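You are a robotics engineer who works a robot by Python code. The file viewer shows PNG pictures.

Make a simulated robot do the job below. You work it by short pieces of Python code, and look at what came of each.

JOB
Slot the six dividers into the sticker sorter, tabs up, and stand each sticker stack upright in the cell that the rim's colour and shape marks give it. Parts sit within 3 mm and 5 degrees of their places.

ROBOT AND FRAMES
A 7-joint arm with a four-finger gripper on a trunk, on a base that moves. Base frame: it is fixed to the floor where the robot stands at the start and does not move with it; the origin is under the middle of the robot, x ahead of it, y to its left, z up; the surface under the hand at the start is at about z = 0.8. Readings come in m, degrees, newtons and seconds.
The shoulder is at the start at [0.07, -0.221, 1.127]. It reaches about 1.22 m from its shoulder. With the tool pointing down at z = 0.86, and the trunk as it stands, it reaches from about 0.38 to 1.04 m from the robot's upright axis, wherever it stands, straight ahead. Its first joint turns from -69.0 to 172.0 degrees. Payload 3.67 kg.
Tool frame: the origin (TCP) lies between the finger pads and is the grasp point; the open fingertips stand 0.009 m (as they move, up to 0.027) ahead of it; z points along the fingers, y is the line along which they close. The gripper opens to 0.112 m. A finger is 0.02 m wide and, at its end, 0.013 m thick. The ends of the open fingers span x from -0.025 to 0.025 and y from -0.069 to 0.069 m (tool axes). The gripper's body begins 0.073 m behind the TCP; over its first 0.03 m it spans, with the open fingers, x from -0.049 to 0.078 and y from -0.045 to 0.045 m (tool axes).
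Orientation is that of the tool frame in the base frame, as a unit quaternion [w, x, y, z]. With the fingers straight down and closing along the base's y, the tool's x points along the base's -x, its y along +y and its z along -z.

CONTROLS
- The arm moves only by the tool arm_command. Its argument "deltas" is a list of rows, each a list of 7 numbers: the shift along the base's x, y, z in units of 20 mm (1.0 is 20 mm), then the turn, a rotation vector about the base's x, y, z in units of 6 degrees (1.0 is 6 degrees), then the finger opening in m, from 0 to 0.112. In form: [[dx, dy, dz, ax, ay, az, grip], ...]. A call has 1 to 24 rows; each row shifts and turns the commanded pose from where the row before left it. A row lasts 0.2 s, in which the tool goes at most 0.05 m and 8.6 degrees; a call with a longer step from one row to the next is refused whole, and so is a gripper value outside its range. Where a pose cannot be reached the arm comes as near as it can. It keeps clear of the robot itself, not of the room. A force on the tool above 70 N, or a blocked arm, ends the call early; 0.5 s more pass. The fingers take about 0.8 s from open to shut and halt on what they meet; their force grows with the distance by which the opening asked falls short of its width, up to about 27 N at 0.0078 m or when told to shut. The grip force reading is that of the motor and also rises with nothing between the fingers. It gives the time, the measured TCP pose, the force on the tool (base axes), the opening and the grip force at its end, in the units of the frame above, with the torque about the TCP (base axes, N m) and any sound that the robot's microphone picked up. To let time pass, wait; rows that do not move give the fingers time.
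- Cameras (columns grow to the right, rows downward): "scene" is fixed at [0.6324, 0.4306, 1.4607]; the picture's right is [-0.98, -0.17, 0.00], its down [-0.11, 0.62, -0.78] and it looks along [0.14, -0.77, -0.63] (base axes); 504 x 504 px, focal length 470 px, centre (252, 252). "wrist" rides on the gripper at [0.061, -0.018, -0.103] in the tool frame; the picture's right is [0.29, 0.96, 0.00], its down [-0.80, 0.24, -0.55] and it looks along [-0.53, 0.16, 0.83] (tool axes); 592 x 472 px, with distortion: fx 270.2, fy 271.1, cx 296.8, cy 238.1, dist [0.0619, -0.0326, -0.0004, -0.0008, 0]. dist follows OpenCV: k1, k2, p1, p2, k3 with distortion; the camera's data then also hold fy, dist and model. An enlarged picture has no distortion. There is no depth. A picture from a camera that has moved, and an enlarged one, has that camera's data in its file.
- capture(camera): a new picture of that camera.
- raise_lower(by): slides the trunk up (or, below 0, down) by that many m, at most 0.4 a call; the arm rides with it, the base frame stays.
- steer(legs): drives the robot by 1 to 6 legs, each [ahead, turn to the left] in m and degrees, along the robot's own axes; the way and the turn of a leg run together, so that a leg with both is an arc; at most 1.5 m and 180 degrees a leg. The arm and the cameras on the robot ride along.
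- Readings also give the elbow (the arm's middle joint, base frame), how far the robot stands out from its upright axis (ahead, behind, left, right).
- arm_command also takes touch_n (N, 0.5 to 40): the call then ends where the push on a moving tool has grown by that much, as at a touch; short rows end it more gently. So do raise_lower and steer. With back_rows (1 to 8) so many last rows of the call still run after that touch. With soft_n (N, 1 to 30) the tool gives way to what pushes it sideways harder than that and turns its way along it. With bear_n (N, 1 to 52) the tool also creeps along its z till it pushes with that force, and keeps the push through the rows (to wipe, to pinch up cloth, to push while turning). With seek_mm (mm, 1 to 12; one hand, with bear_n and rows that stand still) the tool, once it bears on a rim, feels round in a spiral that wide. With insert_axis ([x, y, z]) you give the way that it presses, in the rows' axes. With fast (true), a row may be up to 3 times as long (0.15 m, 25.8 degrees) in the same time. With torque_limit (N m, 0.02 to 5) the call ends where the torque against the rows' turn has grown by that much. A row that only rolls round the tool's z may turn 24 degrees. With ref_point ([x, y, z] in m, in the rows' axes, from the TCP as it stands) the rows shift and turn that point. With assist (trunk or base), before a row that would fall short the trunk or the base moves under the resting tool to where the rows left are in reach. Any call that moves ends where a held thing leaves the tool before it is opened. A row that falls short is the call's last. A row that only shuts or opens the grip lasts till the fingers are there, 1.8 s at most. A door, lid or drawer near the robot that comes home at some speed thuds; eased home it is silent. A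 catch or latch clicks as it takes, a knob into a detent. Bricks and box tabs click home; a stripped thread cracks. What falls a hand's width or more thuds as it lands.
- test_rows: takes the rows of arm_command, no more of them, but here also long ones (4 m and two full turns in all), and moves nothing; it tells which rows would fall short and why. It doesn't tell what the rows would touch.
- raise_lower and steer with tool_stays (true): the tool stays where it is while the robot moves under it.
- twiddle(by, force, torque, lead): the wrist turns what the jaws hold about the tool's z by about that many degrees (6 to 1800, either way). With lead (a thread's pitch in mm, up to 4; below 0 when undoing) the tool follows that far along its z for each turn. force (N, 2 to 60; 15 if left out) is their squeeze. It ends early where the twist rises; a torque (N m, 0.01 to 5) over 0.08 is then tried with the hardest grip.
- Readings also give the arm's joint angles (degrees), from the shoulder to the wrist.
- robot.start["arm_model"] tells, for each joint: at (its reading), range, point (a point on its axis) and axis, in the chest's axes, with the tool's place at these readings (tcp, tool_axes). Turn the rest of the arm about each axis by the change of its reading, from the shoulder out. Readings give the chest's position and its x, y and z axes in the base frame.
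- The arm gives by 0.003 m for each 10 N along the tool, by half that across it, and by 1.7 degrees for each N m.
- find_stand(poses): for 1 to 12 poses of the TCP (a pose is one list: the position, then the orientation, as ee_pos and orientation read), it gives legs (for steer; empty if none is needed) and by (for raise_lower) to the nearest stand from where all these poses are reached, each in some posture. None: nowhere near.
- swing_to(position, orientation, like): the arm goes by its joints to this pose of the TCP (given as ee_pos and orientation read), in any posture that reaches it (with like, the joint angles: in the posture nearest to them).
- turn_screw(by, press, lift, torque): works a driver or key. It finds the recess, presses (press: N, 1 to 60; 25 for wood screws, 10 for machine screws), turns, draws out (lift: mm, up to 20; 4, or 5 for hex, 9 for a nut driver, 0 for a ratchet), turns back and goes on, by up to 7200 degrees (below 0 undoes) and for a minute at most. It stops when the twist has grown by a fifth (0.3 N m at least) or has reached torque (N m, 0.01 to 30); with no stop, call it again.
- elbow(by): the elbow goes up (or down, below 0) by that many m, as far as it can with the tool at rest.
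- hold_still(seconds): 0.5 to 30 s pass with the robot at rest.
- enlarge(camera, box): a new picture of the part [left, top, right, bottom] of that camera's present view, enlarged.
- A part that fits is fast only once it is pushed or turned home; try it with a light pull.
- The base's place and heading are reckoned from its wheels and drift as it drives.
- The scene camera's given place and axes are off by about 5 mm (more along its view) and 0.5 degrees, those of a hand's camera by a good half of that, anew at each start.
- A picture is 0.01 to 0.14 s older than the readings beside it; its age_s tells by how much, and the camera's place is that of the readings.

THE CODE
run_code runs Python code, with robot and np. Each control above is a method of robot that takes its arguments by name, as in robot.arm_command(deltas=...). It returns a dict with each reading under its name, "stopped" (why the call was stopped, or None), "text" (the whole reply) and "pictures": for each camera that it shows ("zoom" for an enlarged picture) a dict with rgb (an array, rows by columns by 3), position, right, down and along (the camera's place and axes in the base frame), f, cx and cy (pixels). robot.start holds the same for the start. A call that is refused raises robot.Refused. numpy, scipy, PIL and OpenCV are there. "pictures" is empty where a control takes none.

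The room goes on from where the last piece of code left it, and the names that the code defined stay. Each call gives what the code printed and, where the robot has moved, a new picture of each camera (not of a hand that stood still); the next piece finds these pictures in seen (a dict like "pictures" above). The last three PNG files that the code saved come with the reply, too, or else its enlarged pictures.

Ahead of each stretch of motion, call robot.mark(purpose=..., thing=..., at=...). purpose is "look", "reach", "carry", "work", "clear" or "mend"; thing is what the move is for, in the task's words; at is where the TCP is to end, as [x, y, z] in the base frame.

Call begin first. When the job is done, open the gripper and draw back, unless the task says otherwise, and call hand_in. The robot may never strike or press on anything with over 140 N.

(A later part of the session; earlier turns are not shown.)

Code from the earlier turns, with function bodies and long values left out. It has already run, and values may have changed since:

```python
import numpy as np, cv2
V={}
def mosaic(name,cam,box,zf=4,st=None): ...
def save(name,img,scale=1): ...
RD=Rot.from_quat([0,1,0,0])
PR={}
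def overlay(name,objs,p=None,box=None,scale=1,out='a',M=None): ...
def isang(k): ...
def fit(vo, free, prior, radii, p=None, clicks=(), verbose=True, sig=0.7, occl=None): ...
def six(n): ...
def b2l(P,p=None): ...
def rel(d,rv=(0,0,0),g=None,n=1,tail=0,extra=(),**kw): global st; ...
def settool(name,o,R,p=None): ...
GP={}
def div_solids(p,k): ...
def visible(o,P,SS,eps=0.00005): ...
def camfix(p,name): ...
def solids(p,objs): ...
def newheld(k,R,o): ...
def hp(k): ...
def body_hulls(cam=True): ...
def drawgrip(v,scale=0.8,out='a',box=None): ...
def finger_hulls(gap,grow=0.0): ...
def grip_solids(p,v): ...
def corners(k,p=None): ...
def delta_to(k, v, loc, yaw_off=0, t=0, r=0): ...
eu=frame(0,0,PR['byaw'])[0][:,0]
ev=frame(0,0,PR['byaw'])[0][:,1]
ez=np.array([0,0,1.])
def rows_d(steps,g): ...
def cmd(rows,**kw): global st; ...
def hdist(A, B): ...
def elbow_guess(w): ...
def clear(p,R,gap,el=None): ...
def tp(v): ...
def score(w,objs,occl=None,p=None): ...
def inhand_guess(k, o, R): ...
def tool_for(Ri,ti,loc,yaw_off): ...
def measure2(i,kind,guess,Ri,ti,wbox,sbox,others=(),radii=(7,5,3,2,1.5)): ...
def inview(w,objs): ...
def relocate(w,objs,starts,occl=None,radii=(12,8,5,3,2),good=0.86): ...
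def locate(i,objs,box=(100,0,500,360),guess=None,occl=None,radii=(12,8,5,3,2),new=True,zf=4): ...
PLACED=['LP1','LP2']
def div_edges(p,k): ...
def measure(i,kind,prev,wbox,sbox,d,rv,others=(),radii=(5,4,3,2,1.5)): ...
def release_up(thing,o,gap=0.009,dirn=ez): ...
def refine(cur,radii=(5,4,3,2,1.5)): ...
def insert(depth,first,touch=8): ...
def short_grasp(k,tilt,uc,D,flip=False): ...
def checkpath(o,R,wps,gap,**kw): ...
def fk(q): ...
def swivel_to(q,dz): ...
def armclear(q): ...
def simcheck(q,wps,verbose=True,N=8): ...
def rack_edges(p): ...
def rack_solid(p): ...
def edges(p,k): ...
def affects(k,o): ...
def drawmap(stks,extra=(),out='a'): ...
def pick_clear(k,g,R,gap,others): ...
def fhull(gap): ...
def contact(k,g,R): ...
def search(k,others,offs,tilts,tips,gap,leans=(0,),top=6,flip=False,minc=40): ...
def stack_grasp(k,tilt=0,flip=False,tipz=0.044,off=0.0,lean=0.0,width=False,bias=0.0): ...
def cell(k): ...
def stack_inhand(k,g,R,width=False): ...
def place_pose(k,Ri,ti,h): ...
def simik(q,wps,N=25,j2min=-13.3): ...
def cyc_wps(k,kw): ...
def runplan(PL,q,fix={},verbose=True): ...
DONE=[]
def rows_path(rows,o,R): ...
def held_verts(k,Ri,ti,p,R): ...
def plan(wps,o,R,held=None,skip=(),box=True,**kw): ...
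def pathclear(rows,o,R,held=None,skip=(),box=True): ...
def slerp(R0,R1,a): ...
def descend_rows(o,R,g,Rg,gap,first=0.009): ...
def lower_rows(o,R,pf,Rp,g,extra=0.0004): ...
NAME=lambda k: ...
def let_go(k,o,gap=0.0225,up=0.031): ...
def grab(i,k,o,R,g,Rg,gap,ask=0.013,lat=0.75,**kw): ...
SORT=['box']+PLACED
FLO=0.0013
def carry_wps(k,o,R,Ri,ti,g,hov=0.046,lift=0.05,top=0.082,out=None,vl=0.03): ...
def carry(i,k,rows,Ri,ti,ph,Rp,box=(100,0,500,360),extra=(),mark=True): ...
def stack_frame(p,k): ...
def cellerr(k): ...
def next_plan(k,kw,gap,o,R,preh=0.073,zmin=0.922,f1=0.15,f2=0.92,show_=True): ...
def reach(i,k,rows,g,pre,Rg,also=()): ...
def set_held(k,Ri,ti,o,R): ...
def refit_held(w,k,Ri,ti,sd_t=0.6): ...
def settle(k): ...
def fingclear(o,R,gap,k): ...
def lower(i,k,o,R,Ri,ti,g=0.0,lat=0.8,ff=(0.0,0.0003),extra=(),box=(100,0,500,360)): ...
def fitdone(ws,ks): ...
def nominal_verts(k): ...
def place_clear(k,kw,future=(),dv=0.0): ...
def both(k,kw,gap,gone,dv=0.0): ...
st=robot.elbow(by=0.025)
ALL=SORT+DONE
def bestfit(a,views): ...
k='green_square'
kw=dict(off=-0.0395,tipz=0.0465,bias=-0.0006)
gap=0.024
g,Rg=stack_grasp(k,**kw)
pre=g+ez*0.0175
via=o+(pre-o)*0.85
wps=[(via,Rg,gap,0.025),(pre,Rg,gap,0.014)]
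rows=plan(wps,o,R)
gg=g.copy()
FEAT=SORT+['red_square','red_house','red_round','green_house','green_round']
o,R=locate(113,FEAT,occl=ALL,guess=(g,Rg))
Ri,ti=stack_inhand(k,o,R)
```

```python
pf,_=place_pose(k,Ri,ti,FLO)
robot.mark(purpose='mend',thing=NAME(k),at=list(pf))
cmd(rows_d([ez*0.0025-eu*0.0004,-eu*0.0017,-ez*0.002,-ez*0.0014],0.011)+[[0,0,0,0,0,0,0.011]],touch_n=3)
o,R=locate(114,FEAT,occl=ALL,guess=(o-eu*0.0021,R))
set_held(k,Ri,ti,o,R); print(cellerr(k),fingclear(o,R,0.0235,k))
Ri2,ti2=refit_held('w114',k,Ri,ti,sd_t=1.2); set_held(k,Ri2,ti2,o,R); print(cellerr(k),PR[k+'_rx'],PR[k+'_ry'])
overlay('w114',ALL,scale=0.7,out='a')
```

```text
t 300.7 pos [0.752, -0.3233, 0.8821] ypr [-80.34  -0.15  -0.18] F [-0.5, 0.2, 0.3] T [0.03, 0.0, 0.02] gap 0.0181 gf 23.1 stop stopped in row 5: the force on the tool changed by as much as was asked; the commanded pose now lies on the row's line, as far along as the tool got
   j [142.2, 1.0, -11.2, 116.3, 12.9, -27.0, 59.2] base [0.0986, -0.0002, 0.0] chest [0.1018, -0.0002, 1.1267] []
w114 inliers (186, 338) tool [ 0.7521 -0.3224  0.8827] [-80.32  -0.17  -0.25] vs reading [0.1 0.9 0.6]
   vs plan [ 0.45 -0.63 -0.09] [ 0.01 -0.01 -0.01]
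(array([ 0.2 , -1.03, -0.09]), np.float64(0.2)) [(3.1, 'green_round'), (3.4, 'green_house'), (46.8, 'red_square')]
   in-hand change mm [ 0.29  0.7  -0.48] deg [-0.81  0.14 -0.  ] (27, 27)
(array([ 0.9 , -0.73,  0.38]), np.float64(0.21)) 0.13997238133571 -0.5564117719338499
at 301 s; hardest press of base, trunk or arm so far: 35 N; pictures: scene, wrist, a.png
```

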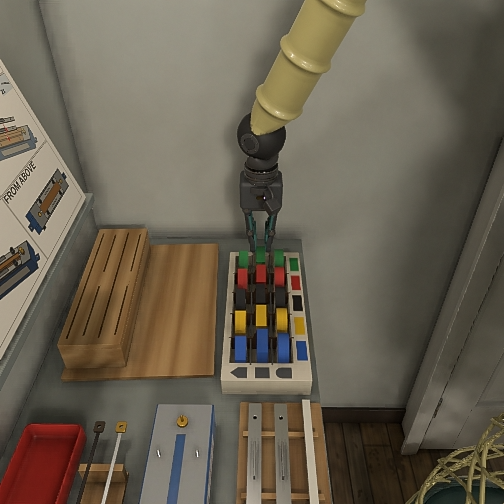

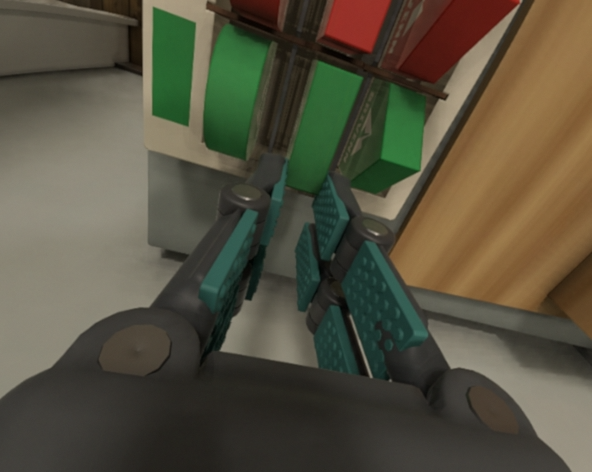

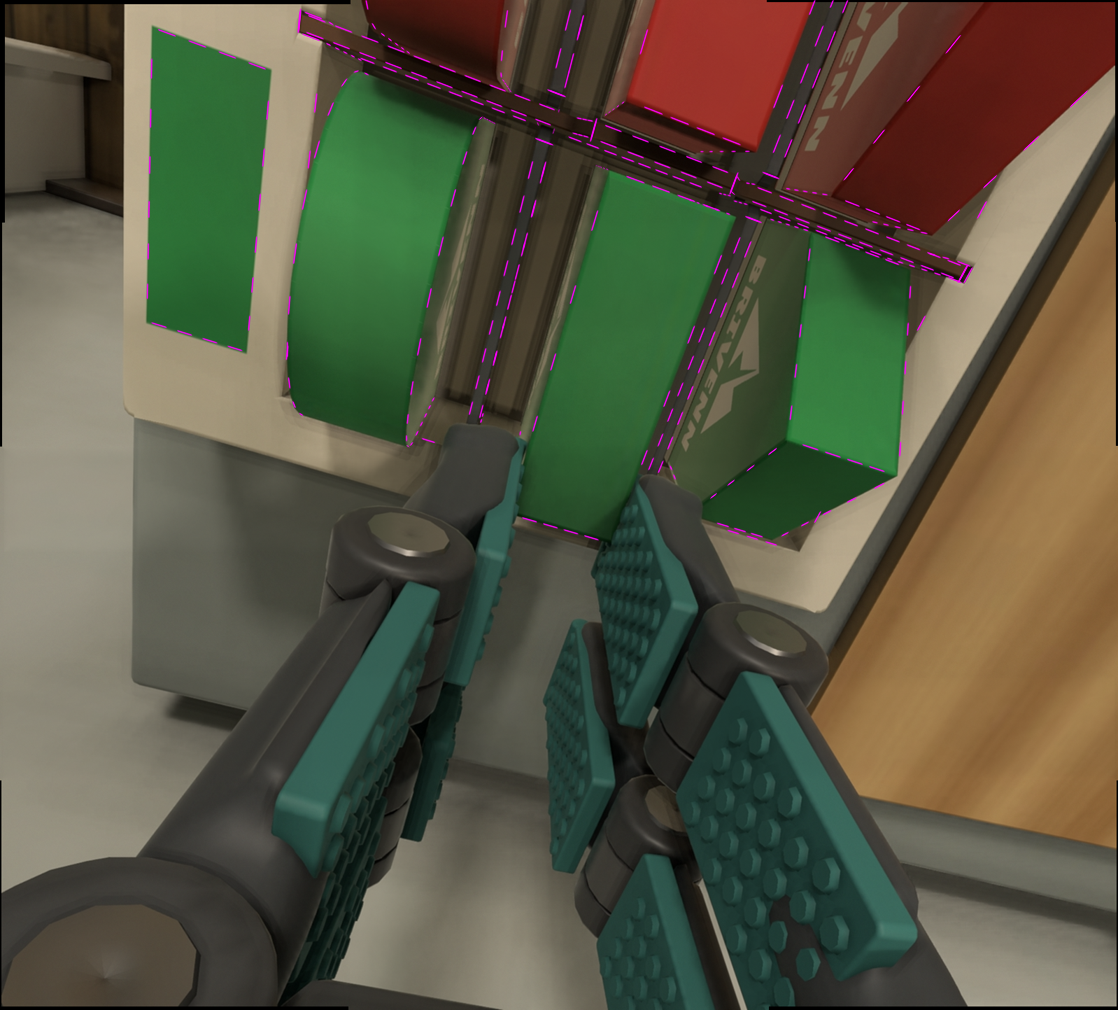

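```python
settle(k); DONE.remove(k); o=let_go(k,o,gap=0.024,up=0.034)
o,R=locate(115,FEAT,occl=ALL,guess=(o,R))
c=mosaic('s115','scene',[215,235,315,400],6,st); GP['s115']='w115'
fit({'s115':SORT},six('s115'),{a:(0.0,0.05 if isang(a) else 0.0005) for a in six('s115')},(3,2),occl={'s115':ALL})
for a in DONE:
    s=bestfit(a,['s115']+(['w115'] if a.split('_')[0]=='green' else [])); e,y=cellerr(a); print('%-14s'%a,e[:2],'yaw',y,'dist',np.hypot(*e[:2]).round(1),s)
overlay('s115',ALL,scale=1.3,out='a')
print([ (d,[a for a in PR if a.startswith(d+'_')]) for d in PLACED][:2]); print({a:round(float(PR[a]),4) for d in PLACED for a in PR if a.startswith(d+'_')})
```

```text
t 302.2 pos [0.7519, -0.3233, 0.9151] ypr [-80.34   0.01  -0.16] F [0.3, 0.4, 0.6] T [0.01, -0.03, 0.01] gap 0.0243 gf 0.2 stop None
   j [145.4, 0.1, -11.8, 116.4, 12.7, -30.3, 59.3] base [0.0986, -0.0002, 0.0] chest [0.1019, -0.0003, 1.1267] []
w115 inliers (259, 397) tool [ 0.752  -0.3221  0.9171] [-80.38  -0.04  -0.21] vs reading [0.1 1.2 2. ]
   vs plan [-0.08  0.32  0.33] [ 0.14 -0.02 -0.06]
s115 792 med 0.33 in1 0.9 | 
black_house    [ 1.52 -1.12] yaw 0.33 dist 1.9 [24 28]
red_round      [ 0.56 -1.  ] yaw -0.17 dist 1.1 [21 25]
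yellow_square  [ 0.26 -0.42] yaw -0.12 dist 0.5 [26 26]
red_house      [-0.33 -0.32] yaw 0.08 dist 0.5 [24 25]
red_square     [-0.08  0.43] yaw -0.11 dist 0.4 [25 25]
blue_house     [-1.55  0.2 ] yaw -0.36 dist 1.6 [25 25]
yellow_house   [ 0.3  -1.02] yaw -0.52 dist 1.1 [24 30]
blue_square    [-1.4  0.4] yaw -0.18 dist 1.5 [24 29]
blue_round     [-0.19  0.9 ] yaw -0.01 dist 0.9 [28 29]
black_square   [ 1.57 -0.02] yaw 1.31 dist 1.6 [20 26]
green_house    [-1.12  0.8 ] yaw -0.43 dist 1.4 [59 68]
black_round    [ 1.06 -0.4 ] yaw 0.09 dist 1.1 [19 26]
yellow_round   [ 0.16 -0.7 ] yaw 0.15 dist 0.7 [27 28]
green_round    [-0.45 -0.16] yaw -0.23 dist 0.5 [50 54]
green_square   [ 1.01 -0.78] yaw 0.01 dist 1.3 [54 56]
[('LP1', ['LP1_x', 'LP1_y', 'LP1_z', 'LP1_t', 'LP1_r', 'LP1_a']), ('LP2', ['LP2_x', 'LP2_y', 'LP2_z', 'LP2_t', 'LP2_r', 'LP2_a'])]
{'LP1_x': 0.7091, 'LP1_y': -0.175, 'LP1_z': 0.8391, 'LP1_t': 0.1988, 'LP1_r': 0.0457, 'LP1_a': 9.4039, 'LP2_x': 0.7445, 'LP2_y': -0.1691, 'LP2_z': 0.8391, 'LP2_t': 0.1723, 'LP2_r': 0.0494, 'LP2_a': 9.4192, 'SP1_x': 0.7306, 'SP1_y': -0.1996, 'SP1_z': 0.8395, 'SP1_t': 0.2215, 'SP1_r': -0.3234, 'SP1_a': 99.7095, 'SP2_x': 0.7218, 'SP2_y': -0.1444, 'SP2_z': 0.8394, 'SP2_t': 0.0768, 'SP2_r': 0.0662, 'SP2_a': 99.4894, 'SP3_x': 0.74, 'SP3_y': -0.2549, 'SP3_z': 0.8393, 'SP3_t': -0.1191, 'SP3_r': -0.0933, 'SP3_a': -80.5843, 'SP4_x': 0.713, 'SP4_y': -0.0889, 'SP4_z': 0.8393, 'SP4_t': -0.3322, 'SP4_r': -0.1384, 'SP4_a': -80.5874}
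at 302 s; hardest press of base, trunk or arm so far: 35 N; pictures: scene, wrist, a.png
```

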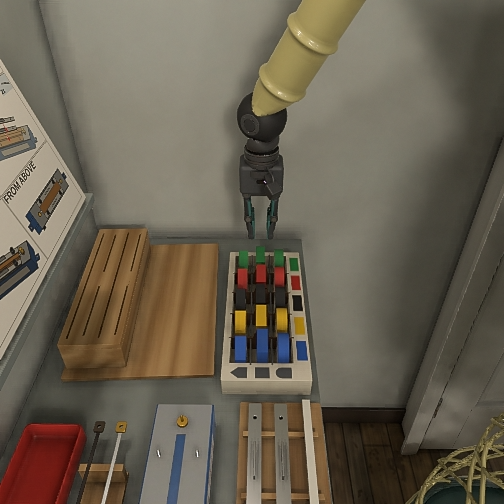

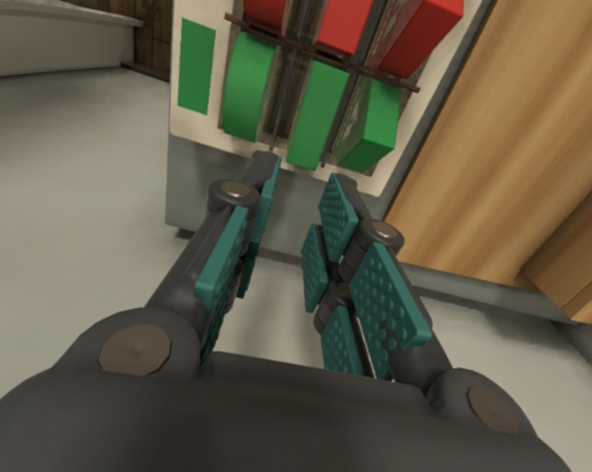

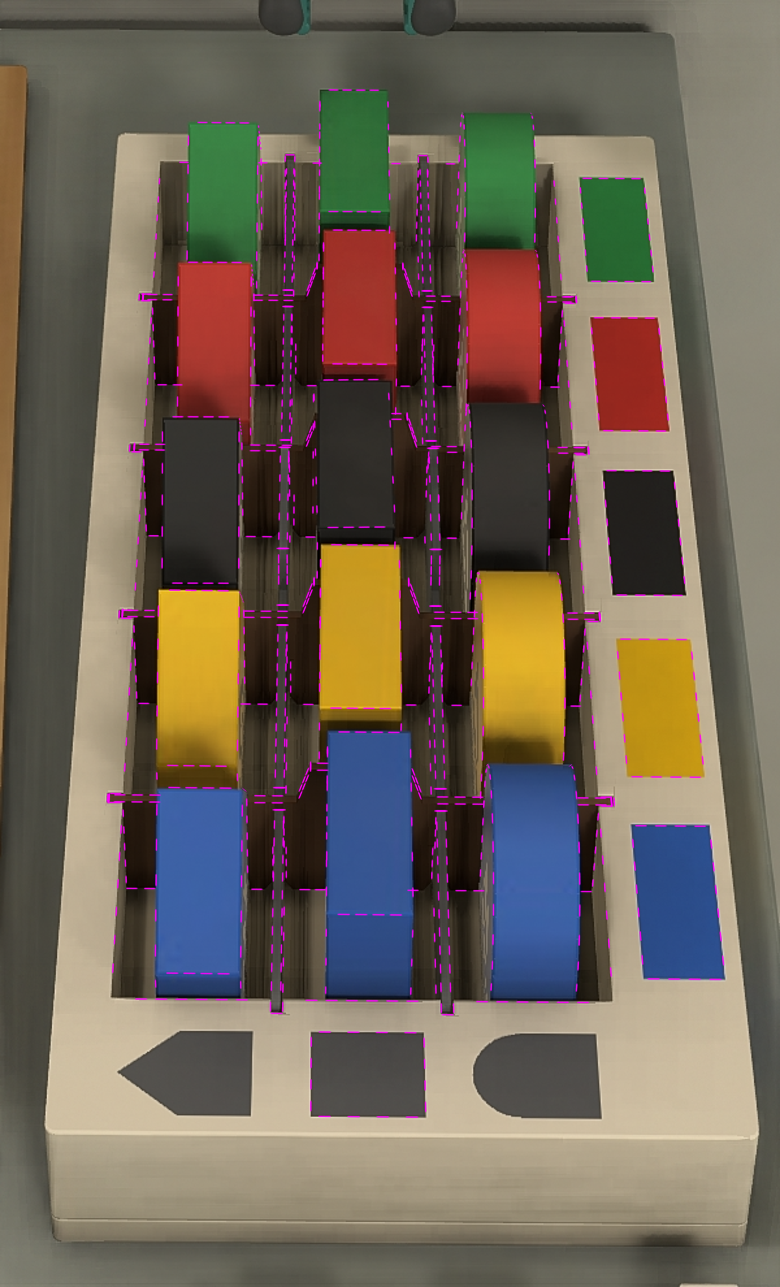

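```python
end=np.array([0.745,-0.265,1.03])
wps=[(o+ez*0.03+ev*0.005,R,0.024,0.025),(end,R,0.09,0.035)]
rows=plan(wps,o,R)
q1,c1,jm=simcheck(st['joint angles'],wps,verbose=False); assert c1>30 and jm>8
robot.mark(purpose='clear',thing='sticker sorter',at=list(end))
cmd(rows); print(st['elbow'],st['text'][-200:])
c=mosaic('s116','scene',[215,235,315,400],6,st); save('a',c['rgb'],1.2)
print('change vs last picture',np.abs(c['rgb'][60:].astype(int)-V['s115']['rgb'][60:].astype(int)).mean().round(2))
p=robot.capture(camera='scene')['pictures']['scene']['rgb']
save('b',np.hstack([robot.start['pictures']['scene']['rgb'],p]),1.4)
```

```text
rows 7 max step 30.3 0.0 [(('fing', 'green_house'), (27.4, 0.5))]
  tightest ('ball-sidewall', 71) elbow y -0.228 -0.172 joint margin 13.7 j 1 end [156.  -6. -10. 117.  14. -42.  64.]
t 303.8 pos [0.7439, -0.2668, 1.031] ypr [-80.34  -0.16  -0.01] F [0.0, 1.0, -0.1] T [0.01, -0.02, 0.02] gap 0.0904 gf 0.2 stop None
   j [156.4, -6.4, -9.6, 116.6, 14.3, -41.8, 63.1] base [0.0986, -0.0002, 0.0] chest [0.1018, -0.0001, 1.1267] []
[0.4109, -0.1702, 1.5886] , 0.322]
chest position: [0.1018, -0.0001, 1.1267]
chest axes: [[1.0, -0.0023, -0.0001], [0.0023, 1.0, 0.0002], [0.0001, -0.0002, 1.0]]
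hardest press of base, trunk or arm so far: 35 N
stops so far: 1
change vs last picture 1.02
at 304 s; hardest press of base, trunk or arm so far: 35 N; pictures: scene, wrist, a.png, b.png
```

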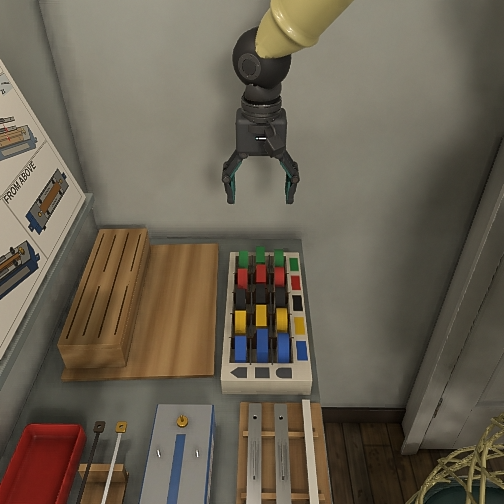

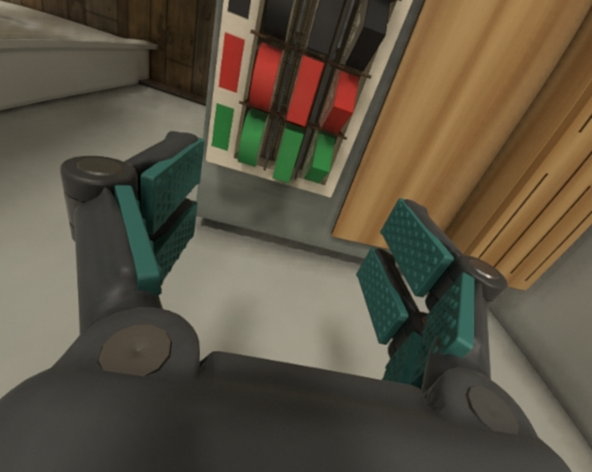

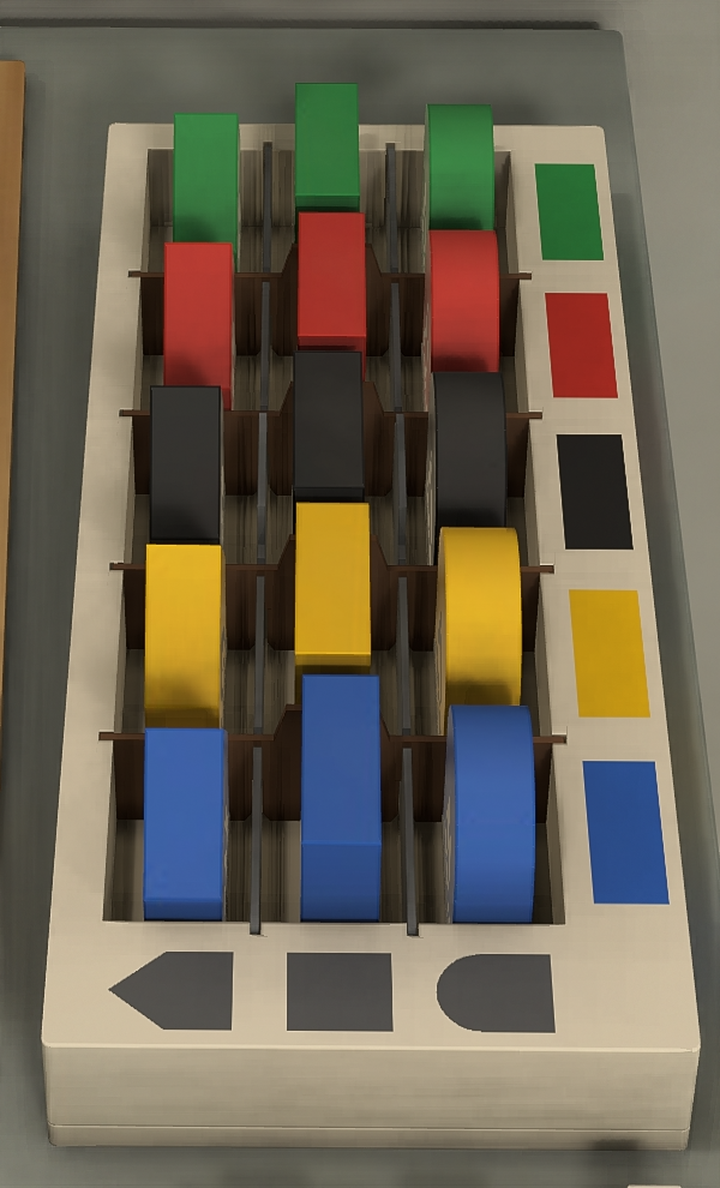

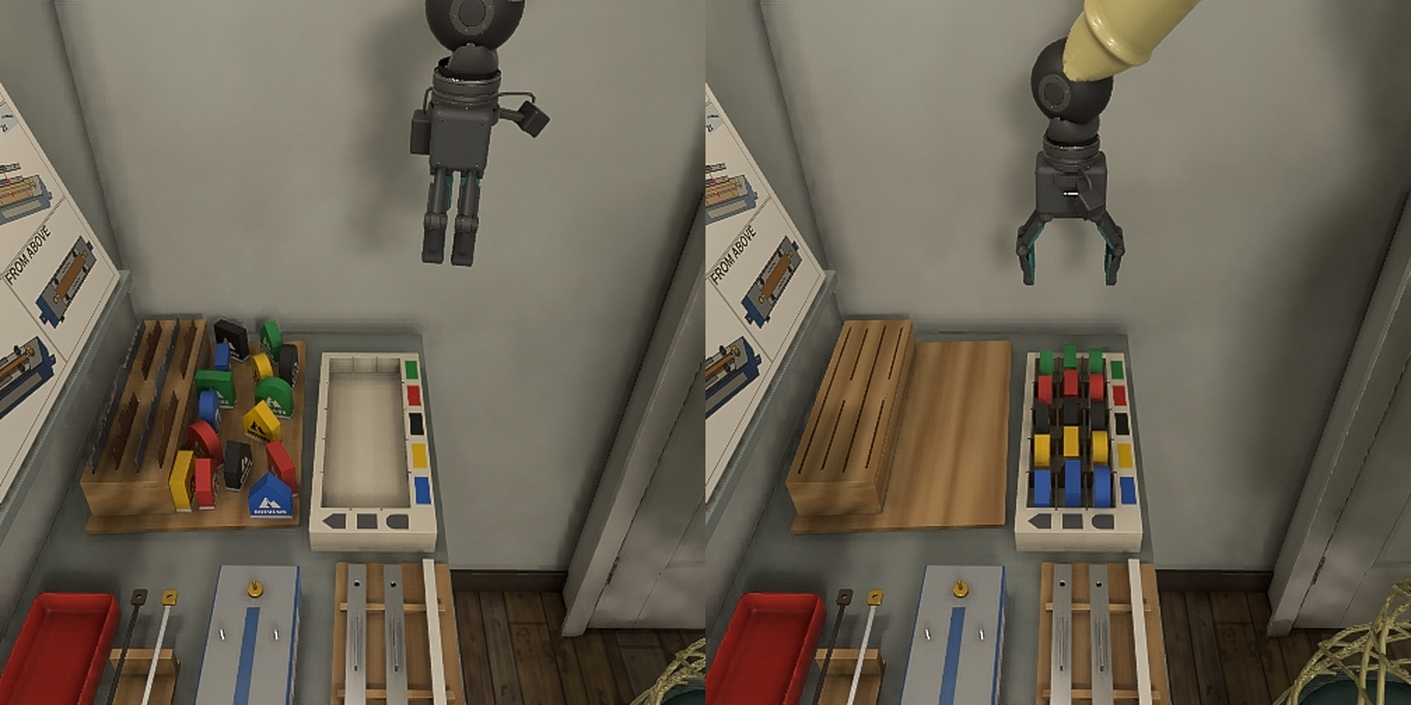

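Request:
hand_in()

```text
Handed in.
```

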